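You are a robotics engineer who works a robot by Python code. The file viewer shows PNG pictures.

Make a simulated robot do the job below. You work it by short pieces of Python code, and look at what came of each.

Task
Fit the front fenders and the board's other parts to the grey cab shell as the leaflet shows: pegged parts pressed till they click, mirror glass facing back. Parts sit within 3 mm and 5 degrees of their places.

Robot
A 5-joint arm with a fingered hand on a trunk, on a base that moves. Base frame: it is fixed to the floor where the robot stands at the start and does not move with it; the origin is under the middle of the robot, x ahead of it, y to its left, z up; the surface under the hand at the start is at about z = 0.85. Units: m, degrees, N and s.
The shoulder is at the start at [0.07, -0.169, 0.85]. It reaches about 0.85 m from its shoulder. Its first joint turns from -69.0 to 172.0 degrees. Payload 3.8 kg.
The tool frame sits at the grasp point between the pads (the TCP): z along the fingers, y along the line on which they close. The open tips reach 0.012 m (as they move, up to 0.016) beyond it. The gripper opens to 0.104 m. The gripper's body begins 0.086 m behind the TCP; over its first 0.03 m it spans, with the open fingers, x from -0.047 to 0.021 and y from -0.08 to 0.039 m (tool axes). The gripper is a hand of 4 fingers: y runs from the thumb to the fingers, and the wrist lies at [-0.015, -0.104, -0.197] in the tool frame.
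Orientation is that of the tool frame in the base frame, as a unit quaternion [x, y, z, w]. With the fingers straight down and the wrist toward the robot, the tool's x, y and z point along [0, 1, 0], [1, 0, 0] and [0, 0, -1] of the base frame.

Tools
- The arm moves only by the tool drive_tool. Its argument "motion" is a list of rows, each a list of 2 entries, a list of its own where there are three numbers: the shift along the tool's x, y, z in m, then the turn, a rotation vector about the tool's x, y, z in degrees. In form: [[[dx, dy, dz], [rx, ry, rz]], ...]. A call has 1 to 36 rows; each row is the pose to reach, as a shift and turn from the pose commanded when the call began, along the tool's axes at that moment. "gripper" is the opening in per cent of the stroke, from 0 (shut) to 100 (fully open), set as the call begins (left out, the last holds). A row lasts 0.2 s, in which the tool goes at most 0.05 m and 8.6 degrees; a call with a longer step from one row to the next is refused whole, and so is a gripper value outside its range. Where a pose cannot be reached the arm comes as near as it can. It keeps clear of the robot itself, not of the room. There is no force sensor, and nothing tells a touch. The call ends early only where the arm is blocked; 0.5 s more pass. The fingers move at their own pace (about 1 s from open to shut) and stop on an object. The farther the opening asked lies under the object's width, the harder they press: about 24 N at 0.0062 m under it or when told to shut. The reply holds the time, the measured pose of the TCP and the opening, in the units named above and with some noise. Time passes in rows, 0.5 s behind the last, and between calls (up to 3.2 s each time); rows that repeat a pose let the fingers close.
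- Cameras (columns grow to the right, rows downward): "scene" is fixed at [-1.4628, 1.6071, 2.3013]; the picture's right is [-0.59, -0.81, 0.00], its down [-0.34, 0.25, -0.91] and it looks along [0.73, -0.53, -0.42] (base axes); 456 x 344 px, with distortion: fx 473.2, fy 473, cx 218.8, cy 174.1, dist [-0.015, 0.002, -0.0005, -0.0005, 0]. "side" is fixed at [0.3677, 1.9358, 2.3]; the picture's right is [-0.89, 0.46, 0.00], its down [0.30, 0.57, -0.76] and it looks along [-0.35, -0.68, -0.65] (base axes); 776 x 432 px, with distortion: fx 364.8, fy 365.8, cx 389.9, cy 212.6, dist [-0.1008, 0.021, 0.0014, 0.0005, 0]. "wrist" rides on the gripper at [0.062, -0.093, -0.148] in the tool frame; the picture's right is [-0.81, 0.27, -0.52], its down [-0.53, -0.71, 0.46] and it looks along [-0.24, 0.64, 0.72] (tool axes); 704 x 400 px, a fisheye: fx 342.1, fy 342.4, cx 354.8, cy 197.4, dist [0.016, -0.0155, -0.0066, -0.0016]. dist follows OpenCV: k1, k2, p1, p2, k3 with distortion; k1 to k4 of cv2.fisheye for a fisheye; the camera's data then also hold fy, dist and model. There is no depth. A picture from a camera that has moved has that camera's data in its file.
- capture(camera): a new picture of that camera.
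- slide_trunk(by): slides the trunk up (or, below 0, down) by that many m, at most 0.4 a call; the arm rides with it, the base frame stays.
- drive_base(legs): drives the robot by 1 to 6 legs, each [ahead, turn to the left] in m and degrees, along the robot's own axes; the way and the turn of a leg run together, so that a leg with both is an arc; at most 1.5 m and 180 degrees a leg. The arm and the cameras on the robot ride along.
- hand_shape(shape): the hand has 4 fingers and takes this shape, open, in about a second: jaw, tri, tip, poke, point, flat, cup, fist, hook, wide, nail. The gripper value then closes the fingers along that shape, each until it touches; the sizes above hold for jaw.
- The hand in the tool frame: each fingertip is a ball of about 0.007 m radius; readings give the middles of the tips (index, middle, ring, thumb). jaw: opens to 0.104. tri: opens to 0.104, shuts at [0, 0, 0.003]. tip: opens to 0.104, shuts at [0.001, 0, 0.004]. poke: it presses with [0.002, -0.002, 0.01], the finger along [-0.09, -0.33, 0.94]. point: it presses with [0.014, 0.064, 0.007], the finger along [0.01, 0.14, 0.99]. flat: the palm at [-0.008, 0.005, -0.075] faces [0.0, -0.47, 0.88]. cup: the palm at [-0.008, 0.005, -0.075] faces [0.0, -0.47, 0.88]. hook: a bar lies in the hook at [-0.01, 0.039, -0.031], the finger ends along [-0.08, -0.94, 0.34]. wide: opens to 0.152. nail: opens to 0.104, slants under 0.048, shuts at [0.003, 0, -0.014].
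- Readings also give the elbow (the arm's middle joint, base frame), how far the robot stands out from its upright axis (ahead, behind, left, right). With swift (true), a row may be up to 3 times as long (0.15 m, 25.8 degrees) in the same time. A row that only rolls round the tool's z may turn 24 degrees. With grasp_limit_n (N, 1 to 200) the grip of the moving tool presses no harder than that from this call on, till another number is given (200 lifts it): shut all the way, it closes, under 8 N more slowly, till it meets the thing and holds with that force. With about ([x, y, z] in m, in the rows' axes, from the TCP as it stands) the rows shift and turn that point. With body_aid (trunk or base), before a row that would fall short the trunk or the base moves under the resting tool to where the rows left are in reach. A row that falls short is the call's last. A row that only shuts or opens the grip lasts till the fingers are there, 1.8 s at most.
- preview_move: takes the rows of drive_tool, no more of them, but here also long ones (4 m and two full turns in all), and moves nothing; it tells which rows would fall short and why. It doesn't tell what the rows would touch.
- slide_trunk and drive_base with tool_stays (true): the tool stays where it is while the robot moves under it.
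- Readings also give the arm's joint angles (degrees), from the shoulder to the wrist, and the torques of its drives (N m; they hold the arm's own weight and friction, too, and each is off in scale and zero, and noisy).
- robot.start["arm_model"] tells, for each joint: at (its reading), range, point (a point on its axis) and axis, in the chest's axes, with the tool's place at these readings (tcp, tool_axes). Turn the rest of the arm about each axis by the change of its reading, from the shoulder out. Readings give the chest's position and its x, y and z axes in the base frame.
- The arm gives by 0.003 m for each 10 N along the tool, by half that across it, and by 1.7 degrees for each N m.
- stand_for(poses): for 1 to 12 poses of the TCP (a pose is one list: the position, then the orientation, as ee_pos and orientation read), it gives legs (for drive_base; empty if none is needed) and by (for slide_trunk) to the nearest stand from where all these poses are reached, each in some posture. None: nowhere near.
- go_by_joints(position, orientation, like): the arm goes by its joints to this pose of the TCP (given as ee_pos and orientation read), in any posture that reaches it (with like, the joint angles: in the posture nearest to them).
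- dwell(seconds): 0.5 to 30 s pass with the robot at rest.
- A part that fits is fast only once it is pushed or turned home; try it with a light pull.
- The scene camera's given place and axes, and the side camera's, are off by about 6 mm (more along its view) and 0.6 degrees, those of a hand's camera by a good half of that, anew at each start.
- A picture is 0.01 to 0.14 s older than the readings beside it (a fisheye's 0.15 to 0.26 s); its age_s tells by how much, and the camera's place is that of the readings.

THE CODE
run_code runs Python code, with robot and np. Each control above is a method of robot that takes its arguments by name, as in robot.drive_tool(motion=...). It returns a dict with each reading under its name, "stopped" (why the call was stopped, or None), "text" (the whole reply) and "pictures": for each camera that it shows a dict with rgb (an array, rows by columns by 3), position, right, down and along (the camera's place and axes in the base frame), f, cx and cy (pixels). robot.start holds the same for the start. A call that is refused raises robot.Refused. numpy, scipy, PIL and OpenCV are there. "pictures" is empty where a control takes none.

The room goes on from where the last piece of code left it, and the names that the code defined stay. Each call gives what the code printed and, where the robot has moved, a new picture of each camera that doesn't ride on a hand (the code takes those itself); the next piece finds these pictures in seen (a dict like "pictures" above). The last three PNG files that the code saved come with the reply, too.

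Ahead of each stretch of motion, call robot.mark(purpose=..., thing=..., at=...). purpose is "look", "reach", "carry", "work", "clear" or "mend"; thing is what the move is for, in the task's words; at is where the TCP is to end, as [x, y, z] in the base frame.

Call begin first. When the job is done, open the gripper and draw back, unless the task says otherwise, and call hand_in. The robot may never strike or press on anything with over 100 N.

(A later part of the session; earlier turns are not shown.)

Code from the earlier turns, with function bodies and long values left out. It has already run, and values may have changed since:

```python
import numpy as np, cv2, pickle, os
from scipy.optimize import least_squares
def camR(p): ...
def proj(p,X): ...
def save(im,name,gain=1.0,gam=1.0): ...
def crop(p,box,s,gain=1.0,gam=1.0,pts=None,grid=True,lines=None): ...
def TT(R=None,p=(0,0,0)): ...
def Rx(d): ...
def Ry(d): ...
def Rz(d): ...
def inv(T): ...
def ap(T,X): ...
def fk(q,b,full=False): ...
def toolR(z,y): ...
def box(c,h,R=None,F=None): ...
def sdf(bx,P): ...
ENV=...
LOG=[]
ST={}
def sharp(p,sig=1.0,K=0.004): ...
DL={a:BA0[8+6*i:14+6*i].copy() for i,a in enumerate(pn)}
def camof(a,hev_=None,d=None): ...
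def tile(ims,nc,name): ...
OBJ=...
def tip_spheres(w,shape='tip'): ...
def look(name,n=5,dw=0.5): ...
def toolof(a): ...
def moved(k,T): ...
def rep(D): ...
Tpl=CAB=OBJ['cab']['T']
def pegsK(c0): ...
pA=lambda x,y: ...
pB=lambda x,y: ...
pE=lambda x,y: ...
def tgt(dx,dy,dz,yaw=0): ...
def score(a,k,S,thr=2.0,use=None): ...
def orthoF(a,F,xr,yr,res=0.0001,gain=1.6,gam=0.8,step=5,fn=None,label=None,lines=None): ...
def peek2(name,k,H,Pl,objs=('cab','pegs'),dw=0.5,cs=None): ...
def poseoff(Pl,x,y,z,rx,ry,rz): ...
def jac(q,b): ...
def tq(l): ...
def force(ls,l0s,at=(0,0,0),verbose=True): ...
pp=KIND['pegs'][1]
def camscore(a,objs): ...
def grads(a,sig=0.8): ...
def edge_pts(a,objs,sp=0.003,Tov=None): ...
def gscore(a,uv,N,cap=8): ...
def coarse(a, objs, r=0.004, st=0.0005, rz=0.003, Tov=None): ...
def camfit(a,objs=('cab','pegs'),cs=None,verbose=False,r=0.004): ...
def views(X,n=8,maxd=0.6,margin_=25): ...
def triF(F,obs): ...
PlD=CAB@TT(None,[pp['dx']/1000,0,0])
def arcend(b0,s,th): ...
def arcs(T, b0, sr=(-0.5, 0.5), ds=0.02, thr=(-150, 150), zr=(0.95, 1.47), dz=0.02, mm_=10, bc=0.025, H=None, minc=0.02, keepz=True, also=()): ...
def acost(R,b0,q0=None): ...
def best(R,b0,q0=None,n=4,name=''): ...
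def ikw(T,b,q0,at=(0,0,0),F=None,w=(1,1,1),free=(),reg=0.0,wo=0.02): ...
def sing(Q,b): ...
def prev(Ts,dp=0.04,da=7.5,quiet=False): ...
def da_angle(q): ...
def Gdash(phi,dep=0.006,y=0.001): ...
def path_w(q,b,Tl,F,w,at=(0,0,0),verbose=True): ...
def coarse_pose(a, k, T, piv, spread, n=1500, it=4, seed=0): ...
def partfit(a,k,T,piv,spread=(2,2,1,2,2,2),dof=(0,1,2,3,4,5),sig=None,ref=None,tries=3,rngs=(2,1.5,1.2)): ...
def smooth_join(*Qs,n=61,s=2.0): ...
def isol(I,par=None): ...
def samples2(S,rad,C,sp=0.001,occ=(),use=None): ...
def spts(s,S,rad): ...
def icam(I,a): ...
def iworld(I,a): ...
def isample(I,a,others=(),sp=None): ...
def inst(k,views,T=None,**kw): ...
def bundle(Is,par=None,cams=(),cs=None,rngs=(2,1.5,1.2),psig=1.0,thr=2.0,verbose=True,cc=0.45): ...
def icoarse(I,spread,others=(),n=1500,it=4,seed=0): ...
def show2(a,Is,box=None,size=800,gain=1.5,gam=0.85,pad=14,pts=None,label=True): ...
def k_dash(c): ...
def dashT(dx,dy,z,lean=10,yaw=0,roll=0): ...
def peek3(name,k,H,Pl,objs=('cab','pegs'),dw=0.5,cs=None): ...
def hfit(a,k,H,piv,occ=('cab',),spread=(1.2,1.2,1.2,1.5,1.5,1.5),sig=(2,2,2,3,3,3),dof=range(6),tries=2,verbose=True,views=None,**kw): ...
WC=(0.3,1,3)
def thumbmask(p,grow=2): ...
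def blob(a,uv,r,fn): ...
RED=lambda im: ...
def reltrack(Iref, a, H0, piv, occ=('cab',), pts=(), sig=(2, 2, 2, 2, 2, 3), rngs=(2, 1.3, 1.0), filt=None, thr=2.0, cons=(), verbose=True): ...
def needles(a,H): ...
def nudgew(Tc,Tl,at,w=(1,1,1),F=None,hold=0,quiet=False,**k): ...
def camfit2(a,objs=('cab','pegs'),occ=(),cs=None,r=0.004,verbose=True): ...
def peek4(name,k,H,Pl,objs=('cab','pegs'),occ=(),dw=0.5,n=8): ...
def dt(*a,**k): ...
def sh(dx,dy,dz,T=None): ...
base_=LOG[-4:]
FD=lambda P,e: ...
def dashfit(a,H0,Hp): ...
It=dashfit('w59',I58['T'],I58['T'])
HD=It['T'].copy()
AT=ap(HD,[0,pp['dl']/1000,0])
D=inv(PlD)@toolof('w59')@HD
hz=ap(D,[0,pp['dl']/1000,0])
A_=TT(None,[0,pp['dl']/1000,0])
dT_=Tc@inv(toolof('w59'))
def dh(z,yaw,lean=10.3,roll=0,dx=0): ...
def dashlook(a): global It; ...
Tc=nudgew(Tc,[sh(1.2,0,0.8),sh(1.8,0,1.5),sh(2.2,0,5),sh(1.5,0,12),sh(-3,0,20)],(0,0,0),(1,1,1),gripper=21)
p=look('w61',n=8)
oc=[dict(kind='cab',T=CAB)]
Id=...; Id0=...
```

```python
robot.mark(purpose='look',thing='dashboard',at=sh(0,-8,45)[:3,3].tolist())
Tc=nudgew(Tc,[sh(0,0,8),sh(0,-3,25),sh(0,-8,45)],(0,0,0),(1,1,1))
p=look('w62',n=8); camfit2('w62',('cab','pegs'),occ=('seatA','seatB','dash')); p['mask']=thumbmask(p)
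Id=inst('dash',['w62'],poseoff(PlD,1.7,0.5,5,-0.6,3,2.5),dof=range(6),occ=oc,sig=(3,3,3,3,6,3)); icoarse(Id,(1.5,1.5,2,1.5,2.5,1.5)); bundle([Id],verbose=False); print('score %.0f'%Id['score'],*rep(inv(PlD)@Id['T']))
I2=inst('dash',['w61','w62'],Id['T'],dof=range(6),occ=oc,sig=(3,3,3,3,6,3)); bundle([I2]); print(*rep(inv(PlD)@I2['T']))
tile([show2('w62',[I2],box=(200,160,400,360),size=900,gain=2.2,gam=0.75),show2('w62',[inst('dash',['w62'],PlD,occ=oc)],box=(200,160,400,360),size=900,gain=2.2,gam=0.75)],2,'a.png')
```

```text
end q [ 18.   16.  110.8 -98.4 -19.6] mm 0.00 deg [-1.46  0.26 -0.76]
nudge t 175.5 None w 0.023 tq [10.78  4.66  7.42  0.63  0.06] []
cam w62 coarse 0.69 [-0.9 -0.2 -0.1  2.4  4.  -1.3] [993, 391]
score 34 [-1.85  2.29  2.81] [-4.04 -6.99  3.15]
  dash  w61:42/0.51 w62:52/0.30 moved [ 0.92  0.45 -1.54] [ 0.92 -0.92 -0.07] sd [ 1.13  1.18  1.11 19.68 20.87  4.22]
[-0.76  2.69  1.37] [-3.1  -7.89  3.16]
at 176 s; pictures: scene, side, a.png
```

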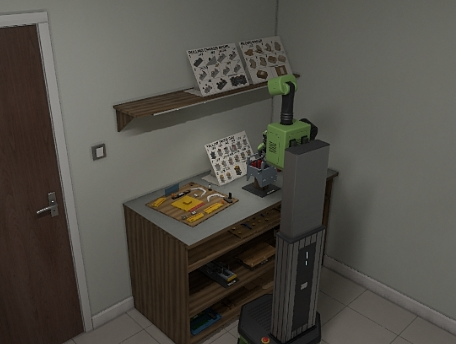

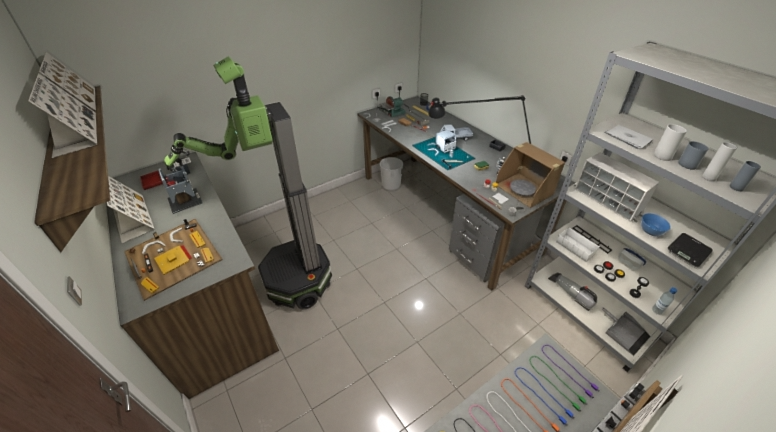

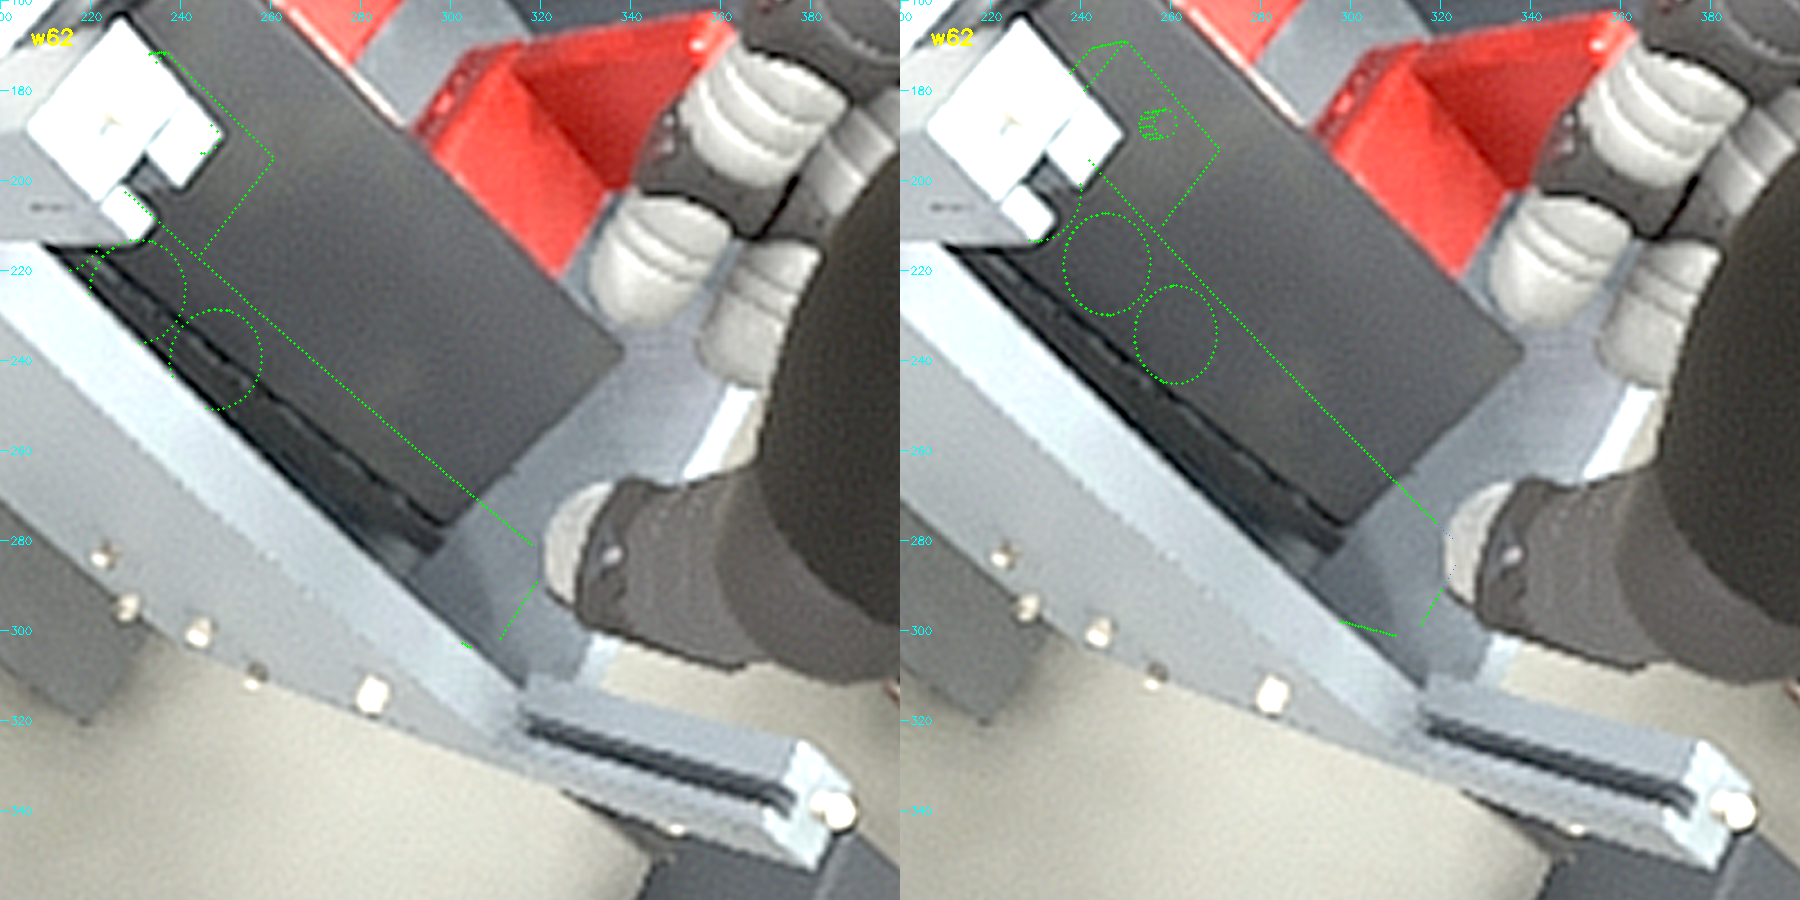

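```python
def hinge(th,x=-34.6,y=0,yaw=0,z=0): return CAB@TT(Rz(yaw),np.array([x,y,z])/1000)@TT(Ry(th))@TT(None,[-0.0097,0,0])
oc=[dict(kind='cab',T=CAB)]; bestI=None
for s_,(th,x,yw) in enumerate(((60,-34,0),(60,-30,6),(60,-26,6),(62,-38,5),(60,-30,0))):
    Id=inst('dash',['w62'],hinge(th,x,0,yw),dof=range(6),occ=oc,sig=(8,8,8,8,8,8),piv=(0,0,0.027)); icoarse(Id,(4,4,4,3,3,4),n=4000,it=5,seed=s_); bundle([Id],verbose=False); print('score %.0f'%Id['score'],*rep(inv(CAB)@Id['T']))
    if bestI is None or Id['score']>bestI['score']: bestI=Id
V=ap(inv(CAB)@bestI['T'],np.concatenate(isol(bestI)[0][:4]))*1000; print(V[[0,1,2,3,4,5,6,7]].round(1),V[8:16].round(1),V[-8:].round(1),sep='\n')
save(show2('w62',[bestI],box=(130,80,400,350),size=1200,gain=2.2,gam=0.75),'a.png')
```

```text
score 250 [-50.92   8.32  22.63] [-3.67 61.35  4.36]
score 249 [-53.06   9.88  26.34] [-2.22 61.38  6.64]
score 286 [-47.86   0.21  18.53] [ 0.5  61.31 11.18]
score 233 [-52.96  13.07  25.63] [-6.14 61.32  0.34]
score 181 [-43.26  -1.52   6.03] [-1.41 65.03 -1.64]
[[-41.1 -56.1  22.7]
 [-32.1 -52.9   5.8]
 [-49.4  57.   17.2]
 [-58.4  53.9  34.1]
 [  3.9 -51.6  47.6]
 [ 12.9 -48.4  30.7]
 [ -4.4  61.5  42. ]
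 [-13.4  58.4  58.9]]
[[-15.9  25.1  29.1]
 [ -6.7  28.4  11.8]
 [-10.2  50.8  14.1]
 [-19.4  47.6  31.4]
 [ -6.7  26.   34.2]
 [  2.5  29.3  16.9]
 [ -1.   51.7  19.2]
 [-10.3  48.5  36.5]]
[[-43.7 -56.2  21.2]
 [-34.8 -53.1   4.5]
 [-52.   56.6  15.9]
 [-60.9  53.5  32.5]
 [-41.1 -55.9  22.6]
 [-32.2 -52.8   6. ]
 [-49.4  56.9  17.3]
 [-58.3  53.8  34. ]]
at 176 s; pictures: a.png
```

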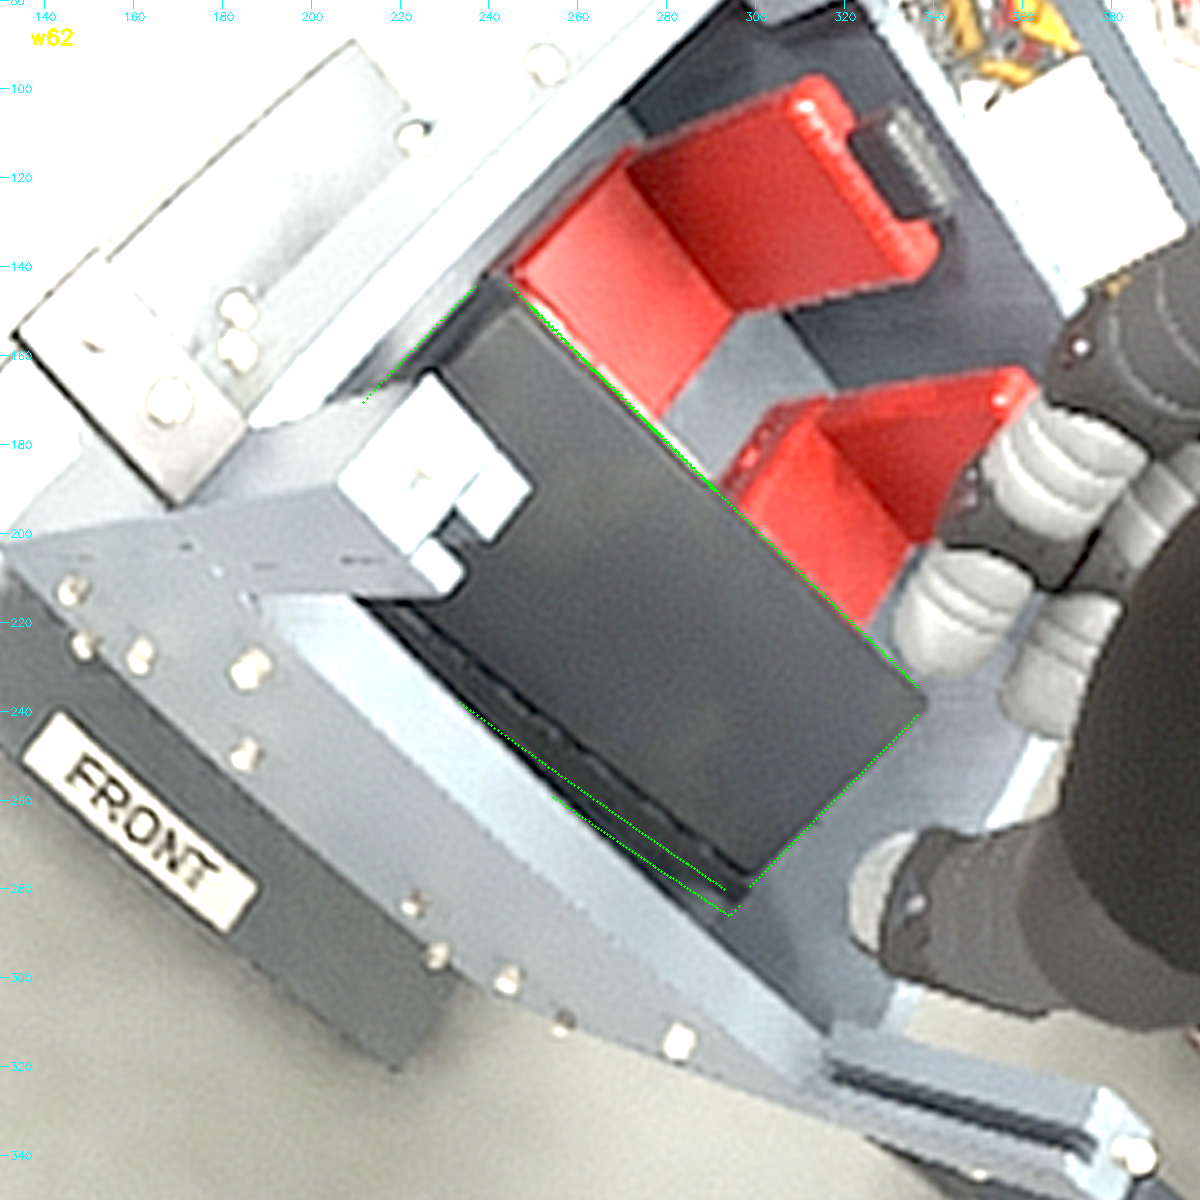

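```python
c62=camof('w62')
P3=np.array([[-9.7,52.7,51.3],[-9.7,-52.7,51.3],[-9.7,-52.7,6.3],[-9.7,-55.9,0]])/1000; UV=np.array([(246,150),(335,238),(297,276),(297.5,283)])
def f(x): return (proj(c62,ap(hinge(*x),P3))-UV).ravel()
so=least_squares(f,[60,-30,0,5]); print(so.x,so.fun.round(1))
Id=inst('dash',['w62'],hinge(*so.x),dof=range(6),occ=oc,sig=(2,2,2,2,2,2),piv=(0,0,0.027)); bundle([Id]); print(*rep(inv(CAB)@Id['T']))
for T_ in (hinge(*so.x),Id['T']):
    V=ap(inv(CAB)@T_,np.concatenate(isol(Id)[0][:4]))*1000; print(V[[4,5,6,7]].round(1),V[8:16].round(1)[[1,2,5,6]],V[-8:-4].round(1),sep='\n')
tile([show2('w62',[Id],box=(180,120,360,300),size=900,gain=2.6,gam=0.7),crop(sharp(c62),(180,120,360,300),5,3.2,0.7)],2,'a.png')
```

```text
[ 62.044  -36.3382  -2.8046   5.8373] [-0.3 -0.2  0.9 -0.6  1.4  0.4 -1.7  0.5]
  dash  w62:413/0.34 moved [-1.1   0.48  0.11] [ 0.79 -0.63 -0.14] sd [0.54 0.23 0.08 2.43 8.84 7.98]
[-41.33  -2.83   9.59] [-2.49 61.39  4.72]
[[  8.2 -54.5  42.7]
 [ 17.3 -53.6  25.6]
 [  5.9  57.8  25.6]
 [ -3.1  56.8  42.7]]
[[ 1.7 21.8 -1.1]
 [-0.6 44.5 -1.1]
 [10.9 22.7  3.9]
 [ 8.6 45.5  3.9]]
[[-39.6 -59.2  17. ]
 [-30.7 -58.3   0.1]
 [-42.1  52.7   0.1]
 [-51.   51.8  17. ]]
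[[  6.7 -54.9  44. ]
 [ 16.  -54.   26.9]
 [  6.1  57.5  27.4]
 [ -3.2  56.6  44.5]]
[[ 1.7 21.7  0.5]
 [-0.4 44.5  0.6]
 [10.9 22.5  5.6]
 [ 8.8 45.3  5.7]]
[[-40.9 -58.9  17.7]
 [-31.8 -58.    0.9]
 [-41.7  53.2   1.4]
 [-50.8  52.3  18.2]]
at 176 s; pictures: a.png
```

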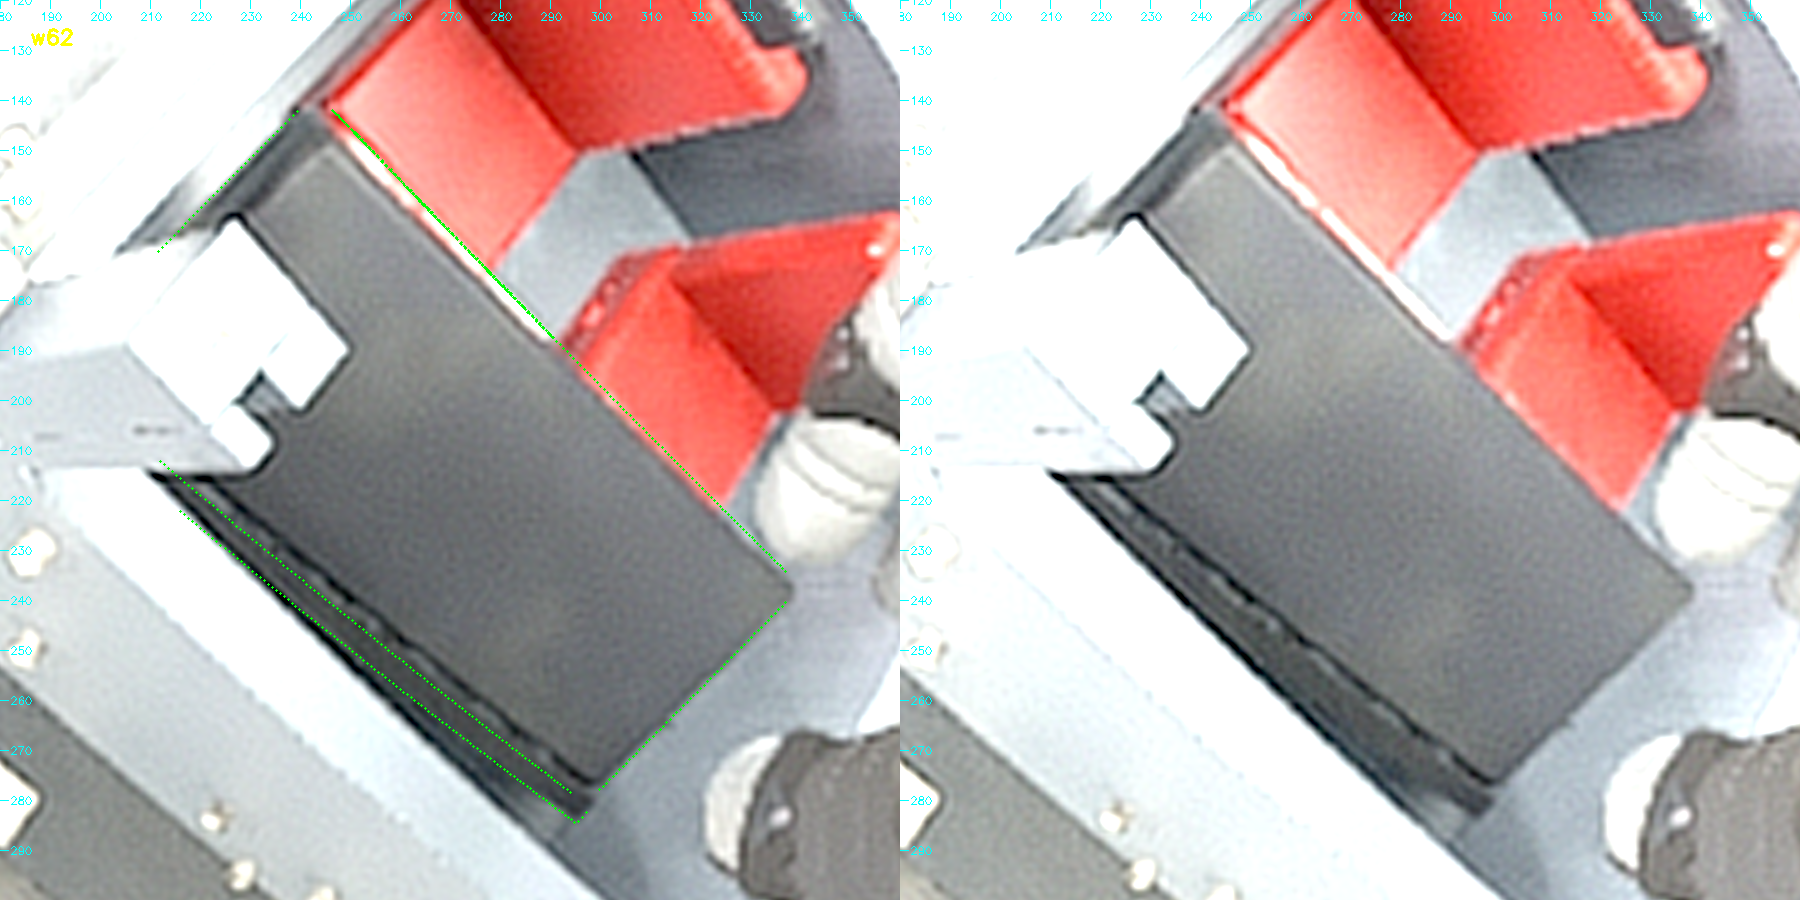

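```python
DL0=hinge(61.2,-36.6,-2.8,5.3); moved('dash',DL0)
b=ST['bb']; dT_=Tc@inv(toolof('w62'))
def handT(ix,iy,iz,lam,w,phi=-20,yaw=2):
    R=Rz(yaw)@Ry(lam)@Rx(phi)@toolR([0,0,-1],[1,0,0]); tip=np.array([0.008,w/2000+0.007,0.0037])
    return CAB@TT(R,np.array([ix,iy,iz])/1000-R@tip),tip
def dash_sdf(Tdash,P):
    return np.minimum(sdf(box([0,0,0.0273],[0.0097-0.002,0.056-0.002,0.0273-0.002],F=Tdash),P)-0.002,sdf(box([0.0196,0.032,0.0404],[0.01,0.0114,0.0053],F=Tdash),P))
states=[(19,3,70,3,52,61),(20.5,3,45,3,52,61),(21,3,21,4,52,61),(10,3,25,8,42,52),(-2.5,3,31,15,31,38),(-13.5,3.5,37.7,22,22,23)]
qq=ST['q']
for ix,iy,iz,lam,w,th in states:
    T,tip=handT(ix,iy,iz,lam,w); qq,_,d,a=ikw(dT_@T,b,qq,at=tip,w=(0.5,1,1)); Ta=inv(dT_)@fk(qq,b); H=tip_spheres(w/1000,'tri'); P=ap(Ta,H[:,:3]); Td=hinge(th,-36.6,-2.8,5.3 if th>50 else 3)
    ds=dash_sdf(Td,P)-H[:,3]; cl={k:round(float((sdf(v,P)-H[:,3]).min()*1000),1) for k,v in ENV.items() if k.startswith(('c_','seat'))}
    tips=ap(Ta,[[0.008,w/2000+0.007,0.0037],[-0.009,w/2000+0.007,0.004],[0,-w/2000-0.007,0.003]])
    print(qq.round(0),'res',a.round(1),'dash %.1f'%(ds.min()*1000),{k:v for k,v in cl.items() if v<12},'\n     tips in dash',(ap(inv(Td),tips)*1000).round(1).tolist())
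```

```text
[ 14.  15. 106. -83. -15.] res [-3.8  0.1 -0.7] dash 26.1 {} 
     tips in dash [[-24.4, 0.6, 82.8], [-30.6, -15.0, 85.3], [-63.0, -1.6, 28.7]]
[ 13.  15. 103. -78. -15.] res [-3.2  0.1 -0.6] dash 10.8 {'c_front': 7.7, 'seatAb': 10.1, 'seatBb': 0.8} 
     tips in dash [[-1.8, 0.5, 72.0], [-7.8, -15.2, 74.5], [-40.3, -1.9, 17.9]]
[ 12.  14.  99. -75. -15.] res [-2.6  0.1 -0.4] dash 3.0 {'seatB': 3.3, 'c_front': 5.2, 'c_fpL': 8.8, 'seatA': 3.7, 'seatAb': 7.8, 'seatBb': -0.5} 
     tips in dash [[19.4, 0.5, 60.8], [13.6, -15.4, 63.3], [-19.9, -2.2, 7.3]]
[ 14.  14.  99. -81. -17.] res [-2.3  0.1 -0.3] dash -2.1 {'seatB': 5.6, 'c_front': 6.0, 'seatA': 7.6, 'seatAb': 11.4, 'seatBb': 6.1} 
     tips in dash [[18.9, 1.5, 52.4], [13.9, -14.4, 56.0], [-24.3, -1.8, 15.9]]
[ 18.  14.  96. -89. -19.] res [-1.4  0.1 -0.2] dash -2.0 {'c_front': 7.9} 
     tips in dash [[17.7, 4.0, 45.6], [15.0, -12.0, 50.8], [-25.3, -2.0, 31.3]]
[ 23.  13.  93. -96. -22.] res [-0.  0. -0.] dash -0.6 {'c_front': 7.3} 
     tips in dash [[16.5, 5.1, 43.8], [16.1, -11.0, 49.3], [-19.7, -1.6, 46.6]]
at 176 s; pictures: none, as the robot has not moved
```

```python
def goto_states(Tc,sts,w,n=1):
    Tl=[];
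    for s in sts: T,tip=handT(*s,w); Tl.append(dT_@T)
    return nudgew(Tc,Tl,tip,(0.5,1,1),gripper=w/1.04)
robot.mark(purpose='mend',thing='dashboard',at=handT(20,3,21,3,52)[0][:3,3].tolist())
Tc=goto_states(Tc,[(-3,2,101,8),(10,3,90,5),(17,3,72,3),(19.5,3,52,3),(20.2,3,36,3),(20.3,3,26,3),(20.3,3,21.5,3)],52)
def lookd(a,T0_,spread=(2,2,2,2,3,2),dof=range(6),sig=(3,3,3,3,5,3)):
    p=look(a,n=8); p['scene']['dash']=(OBJ['dash']['ver'],T0_); camfit2(a,('cab','pegs'),occ=('seatA','seatB','dash')); p['mask']=thumbmask(p)
    print('tips',(ap(inv(CAB)@toolof(a),p['tips'][[0,1,3]])*1000).round(1).tolist()); force(LOG[-2:],base_)
    Id=inst('dash',[a],T0_,dof=dof,occ=oc,sig=sig,piv=(0,0,0.027)); icoarse(Id,spread,n=3000,it=5); bundle([Id],verbose=False); print('dash score %.0f'%Id['score'],*rep(inv(CAB)@Id['T']))
    tile([show2(a,[inst('dash',[a],T0_,occ=oc)],box=(230,130,450,350),size=800,gain=2.2,gam=0.75),show2(a,[Id],box=(230,130,450,350),size=800,gain=2.2,gam=0.75)],2,'a.png'); return Id
Id=lookd('w63',DL0)
```

```text
end q [ 11.5  14.5  99.7 -74.  -14.5] mm 0.00 deg [-2.71  0.04 -0.48]
nudge t 177.8 None w 0.05 tq [8.57 4.35 7.24 0.25 0.01] []
cam w63 coarse 0.66 [-0.5  1.   1.1  1.2  3.  -1.2] [757, 270]
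tips [[20.9, 2.8, 20.8], [21.5, -13.5, 26.9], [-45.4, -5.6, 28.9]]
t 178.3 hand pushes (cab axes) [-2.4  0.1 -0.7] res [-0.34  0.06  0.16  0.04  0.  ]
dash score 36 [-41.64  -3.75   8.92] [-2.82 61.89  5.71]
at 178 s; pictures: scene, side, a.png
```

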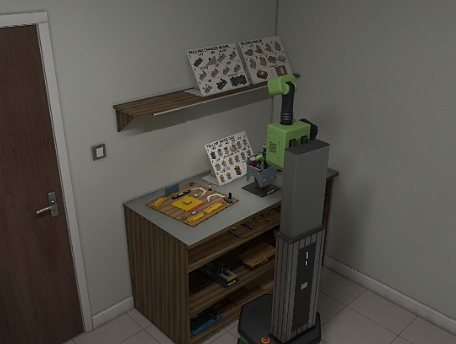

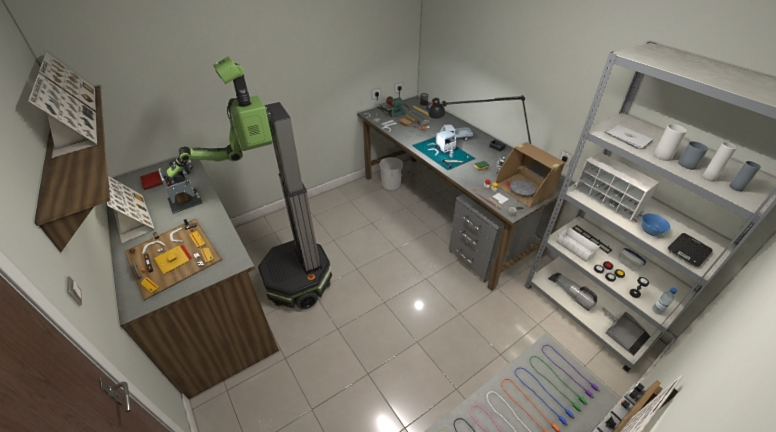

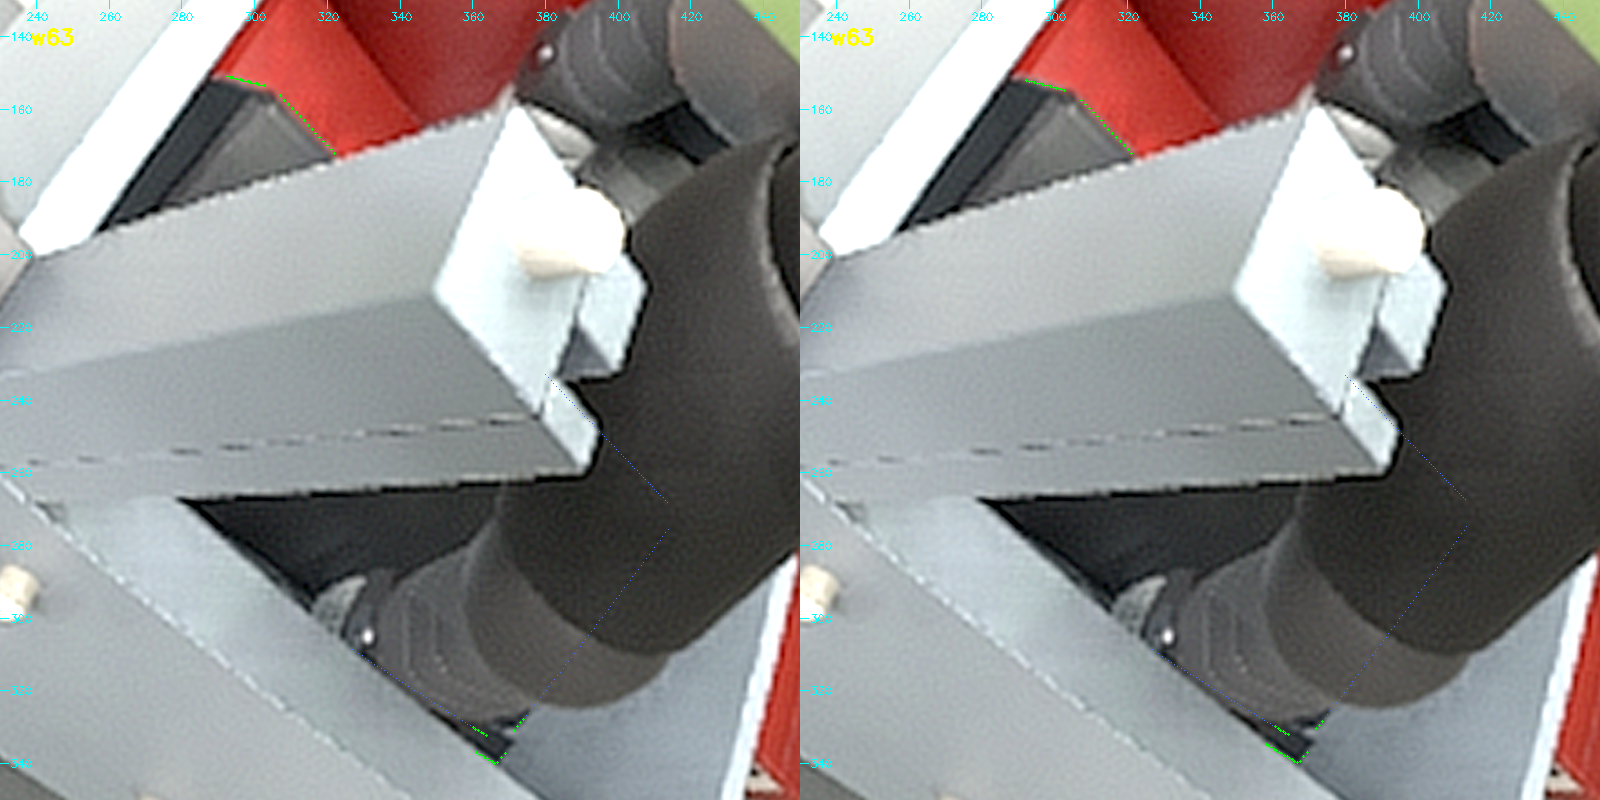

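```python
Tc=goto_states(Tc,[(17,3,22,5),(10,3,25.5,8)],42); force(LOG[-1:],base_)
Tc=goto_states(Tc,[(4,3,28.5,11.5),(-2.5,3,31.5,15)],31); force(LOG[-1:],base_)
Id=lookd('w64',hinge(40,-38,-2.8,3),spread=(2,1,1,1,5,2))
```

```text
end q [ 14.3  14.1  98.8 -80.7 -16.5] mm 0.00 deg [-2.36  0.07 -0.35]
nudge t 179.2 None w 0.0395 tq [10.09  3.79  8.61  0.77  0.14] []
t 179.2 hand pushes (cab axes) [-1.1  1.7  1.8] res [-0.72  0.39  0.39  0.07  0.05]
end q [ 18.4  13.6  96.4 -89.1 -19.3] mm 0.00 deg [-1.43  0.07 -0.16]
nudge t 180.3 None w 0.0303 tq [11.16  3.18  7.83  0.53  0.05] []
t 180.3 hand pushes (cab axes) [-1.4  1.7  1.9] res [ 0.44 -0.25 -0.3  -0.04 -0.04]
cam w64 coarse 0.65 [-2.1  0.8  0.2  3.5  0.6 -1. ] [795, 343]
tips [[-2.2, 3.5, 30.8], [-0.0, -11.7, 37.3], [-45.0, -4.5, 46.9]]
t 180.8 hand pushes (cab axes) [-1.   1.2  1.6] res [ 0.42 -0.18 -0.29 -0.04 -0.02]
dash score 207 [-45.52   0.8    5.66] [-0.21 37.31 -0.35]
at 181 s; pictures: scene, side, a.png
```

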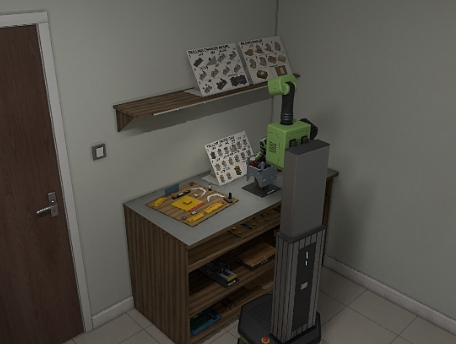

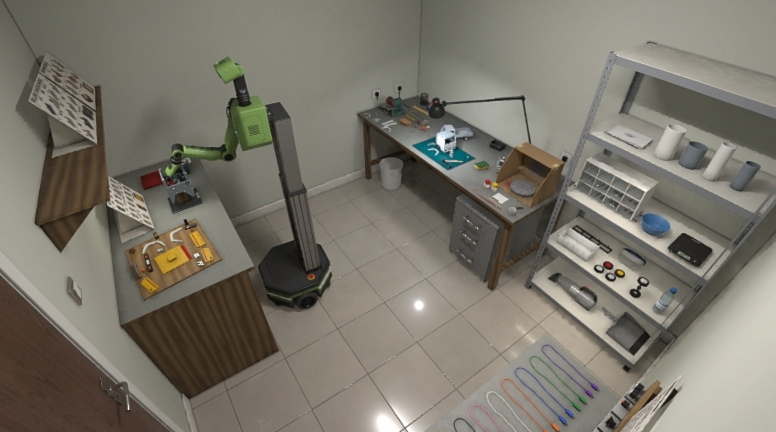

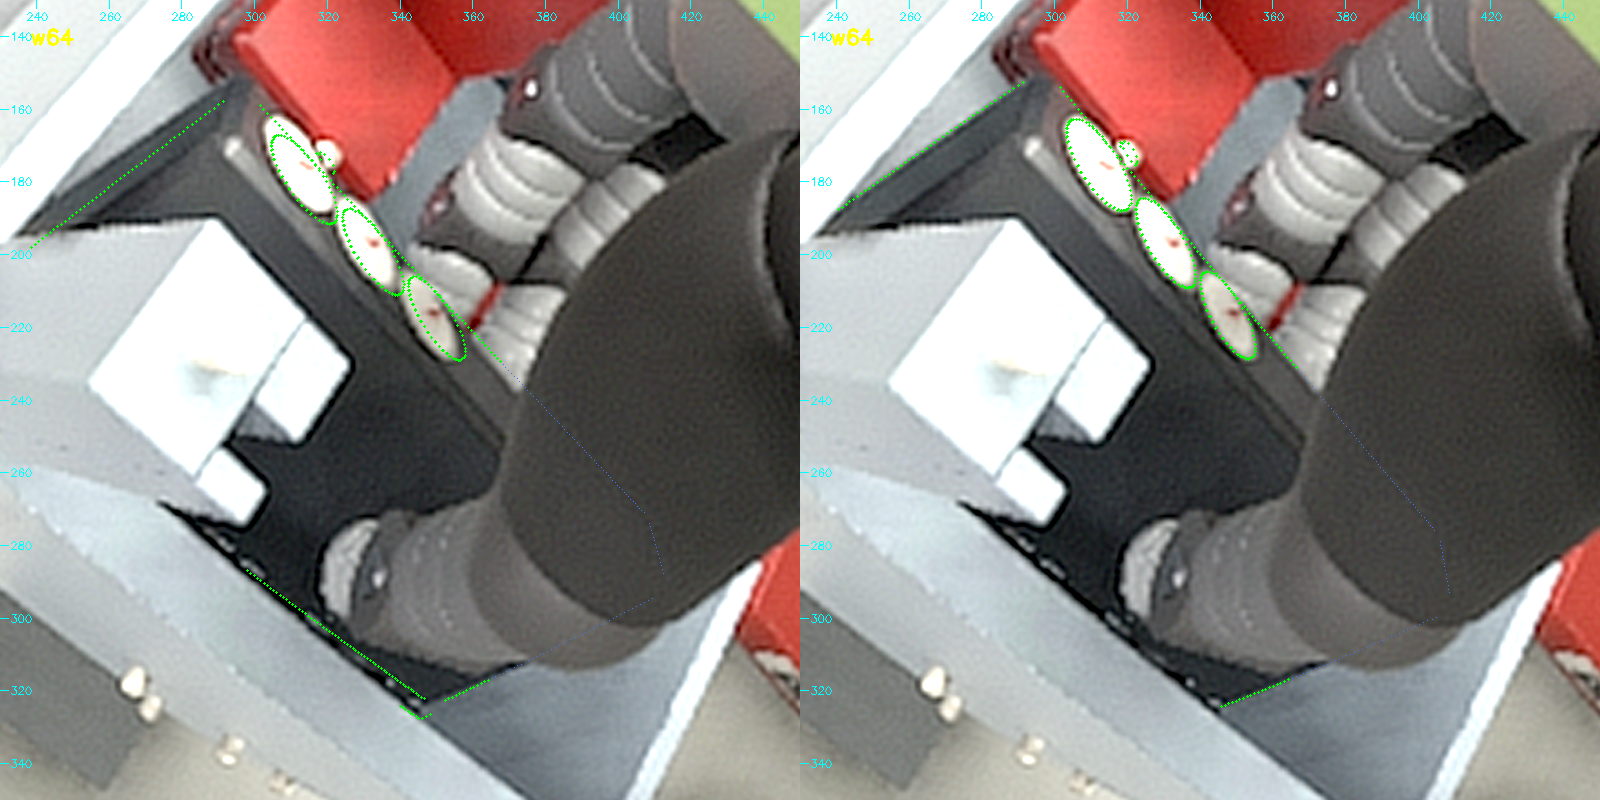

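```python
Tc=goto_states(Tc,[(-8,4.5,34.5,18),(-13.5,5.5,37.7,22)],24); force(LOG[-1:],base_)
Id=lookd('w65',poseoff(PlD,-0.5,0.5,4,0,24,0),spread=(1.5,1,1,1,3,1.5)); print(*rep(inv(PlD)@Id['T']))
```

```text
end q [ 22.4  13.1  93.2 -96.6 -21.7] mm 0.00 deg [ 0.11 -0.01  0.01]
nudge t 181.7 None w 0.0223 tq [11.88  3.36  7.94  0.44  0.02] []
t 181.7 hand pushes (cab axes) [-1.7  1.6  3.3] res [ 0.63 -0.33 -0.51 -0.05 -0.05]
cam w65 coarse 0.67 [-2.4  0.7  1.6  3.1  4.5 -0.2] [746, 431]
tips [[-14.6, 5.6, 37.1], [-12.4, -9.7, 42.7], [-48.5, -2.8, 54.8]]
t 182.3 hand pushes (cab axes) [-1.3  1.7  3.4] res [ 0.73 -0.36 -0.59 -0.06 -0.05]
dash score 344 [-44.23   0.12   2.77] [-0.32 20.28  0.41]
[0.11 0.12 2.77] [-0.32 20.28  0.41]
at 182 s; pictures: scene, side, a.png
```

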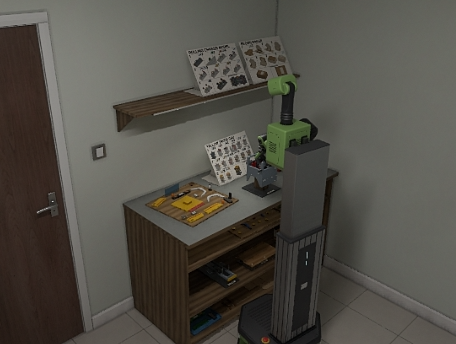

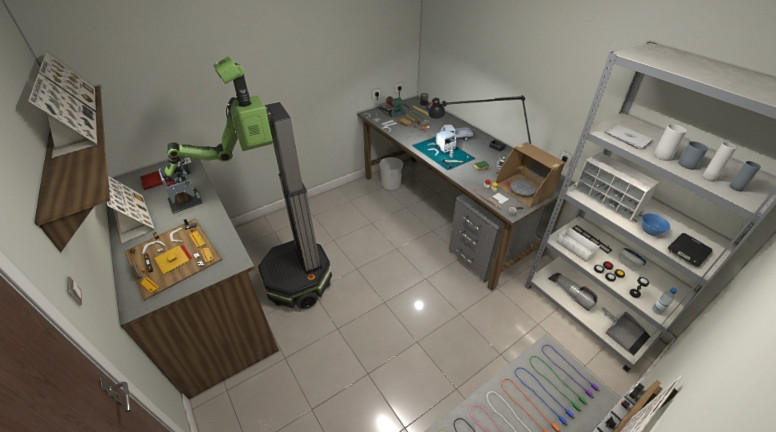

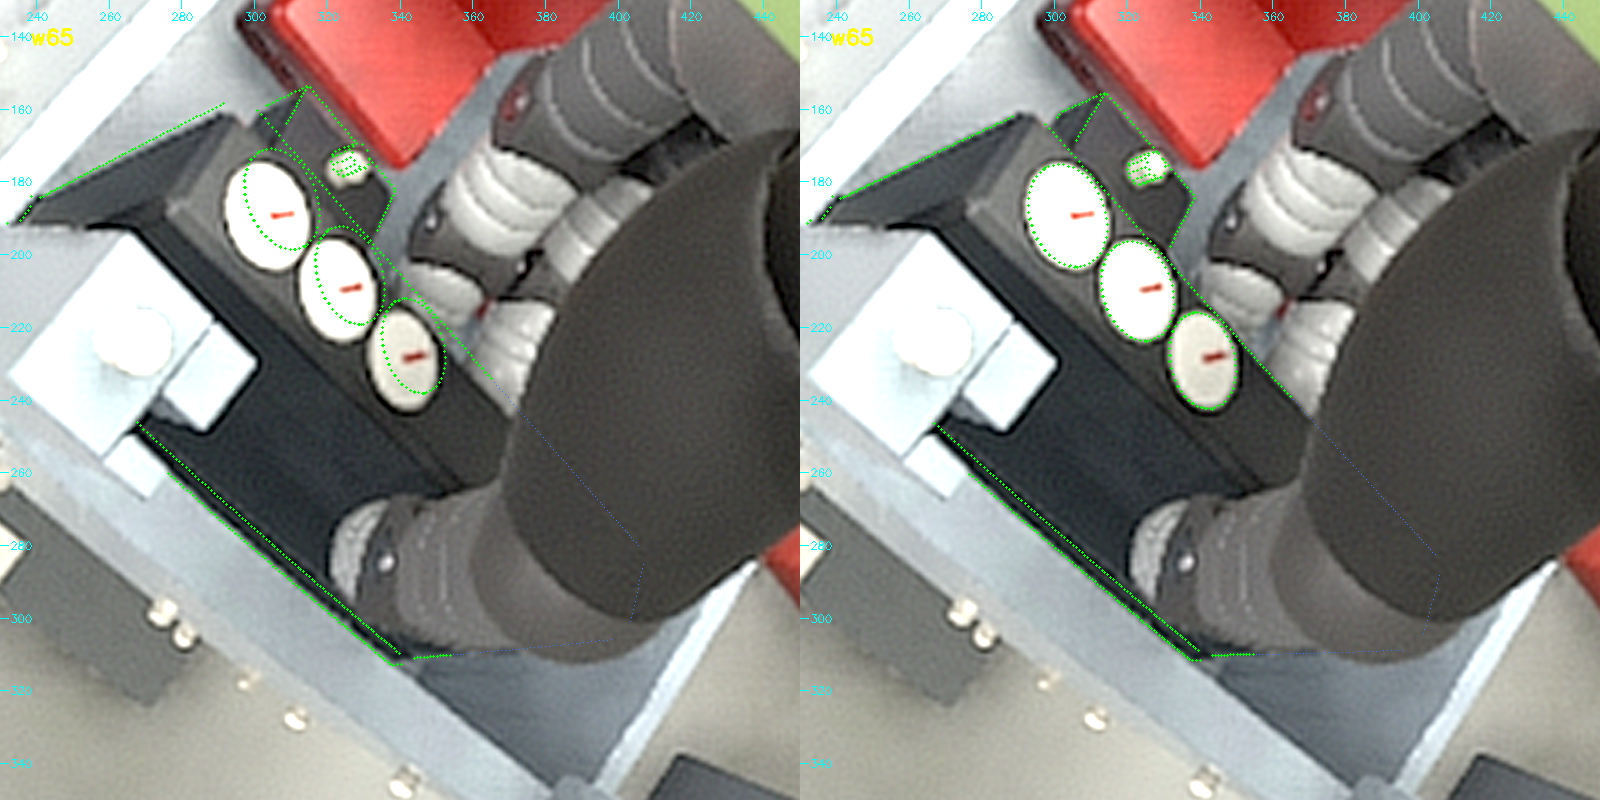

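```python
sts=[(-14,5.5,41,27),(-16,5.5,45,30),(-21,5.5,48.5,30),(-25,5.5,51,30)]
qq=ST['q']
for s in sts:
    T,tip=handT(*s,24); qq,_,d,a=ikw(dT_@T,b,qq,at=tip,w=(0.5,1,1)); Ta=inv(dT_)@fk(qq,b); H=tip_spheres(0.024,'tri'); P=ap(Ta,H[:,:3])
    print(qq.round(0),a.round(1),{k:round(float((sdf(v,P)-H[:,3]).min()*1000),1) for k,v in ENV.items() if k.startswith(('c_','seat')) and (sdf(v,P)-H[:,3]).min()<0.012},(ap(inv(CAB)@Ta,[0,-0.019,0.003])*1000).round(1))
Tc=goto_states(Tc,sts,24); force(LOG[-1:],base_)
Id=lookd('w66',poseoff(PlD,0,0,0.5,0,2,0),spread=(1,1,1,1,3,1)); print(*rep(inv(PlD)@Id['T']))
```

```text
[  26.   13.   89. -101.  -24.] [ 1.5 -0.1  0.1] {'c_front': 7.5} [-46.1  -3.5  61. ]
[  28.   13.   87. -103.  -25.] [ 2.3 -0.2  0.1] {'c_front': 9.5} [-47.   -3.8  66.5]
[  27.   13.   88. -105.  -25.] [ 2.  -0.2  0.1] {'c_front': 9.1} [-52.   -3.7  70. ]
[  27.   13.   90. -105.  -25.] [ 1.8 -0.1  0.1] {'c_front': 10.0} [-56.   -3.6  72.6]
end q [  26.9   13.    89.7 -105.3  -24.6] mm 0.00 deg [ 1.83 -0.14  0.08]
nudge t 183.6 None w 0.0238 tq [13.32  3.98  7.47  0.42  0.02] []
t 183.6 hand pushes (cab axes) [-1.3  0.9  4.7] res [ 1.28 -0.2  -1.25 -0.08 -0.02]
cam w66 coarse 0.70 [-2.   0.8 -0.6  1.1  4.2 -1.8] [614, 370]
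tips [[-26.4, 4.5, 50.6], [-23.5, -10.8, 55.5], [-58.7, -5.0, 74.2]]
t 184.1 hand pushes (cab axes) [-1.2  1.2  4.2] res [ 1.36 -0.21 -1.33 -0.09 -0.02]
dash score 411 [-45.73  -0.2    1.66] [-0.24  0.57 -0.13]
[-1.39 -0.2   1.66] [-0.24  0.57 -0.13]
at 184 s; pictures: scene, side, a.png
```

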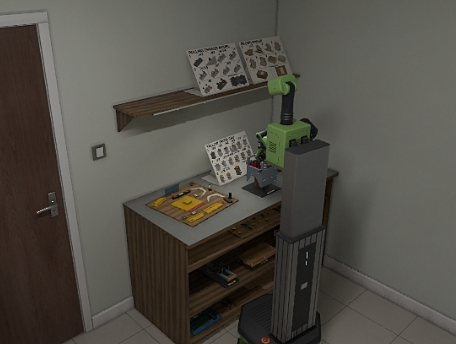

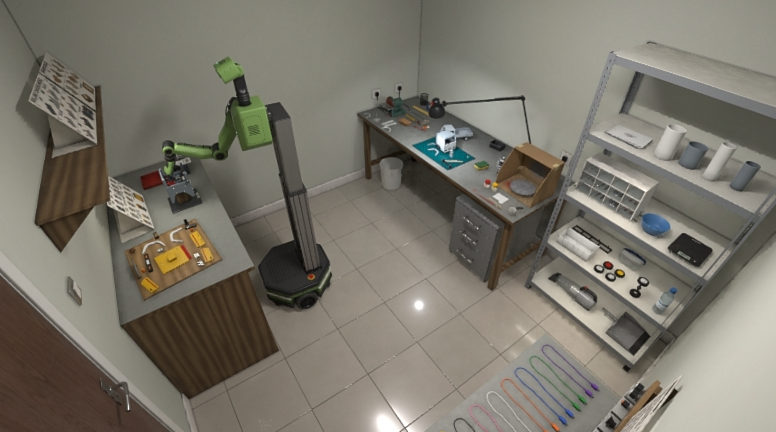

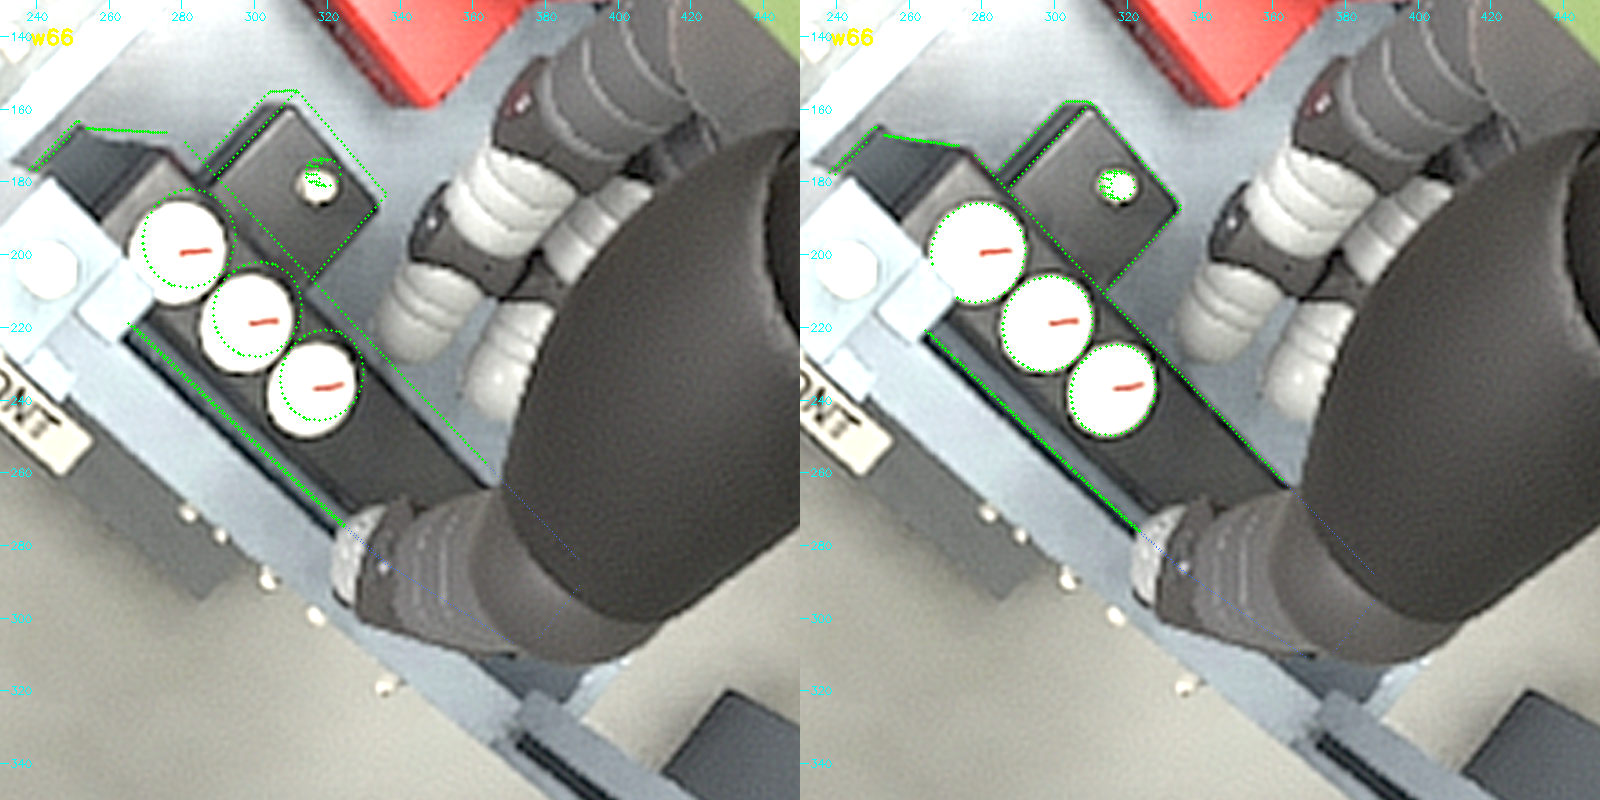

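```python
a='w66'; DL[a]=np.zeros(6)
sa=[dict(kind='seat',T=OBJ[k]['T']) for k in ('seatA','seatB')]
Ic=inst('cab',[a],sp=0.002,occ=sa); Ip=inst('pegs',[a],occ=sa); Is_=inst('seatB',[a],sp=0.002,w=0.5)
d,s=coarse(a,('cab','pegs','seatB')); DL[a][:3]=-camR(camof(a)).T@d
Id=inst('dash',[a],Id['T'],dof=range(6),sig=(3,3,3,3,3,3),piv=(0,0,0.05))
bundle([Ic,Ip,Id],cams=[a],rngs=(2.5,1.5,1.2,1.2)); print(*rep(inv(PlD)@Id['T']))
save(show2(a,[Ic,Ip,Id],box=(120,20,470,400),size=1300,gain=1.4,gam=0.85),'a.png')
```

```text
cab  w66:831/0.27
  pegs  w66:581/0.48
  dash  w66:504/0.26 moved [-0.01  0.01  0.02] [-0.01  0.01 -0.  ] sd [0.1  0.16 0.46 3.75 2.05 1.77]
  cam w66 [-1.9  0.8 -0.6  1.2  4.  -1.8]
[-1.4  -0.19  1.68] [-0.25  0.58 -0.14]
at 184 s; pictures: a.png
```

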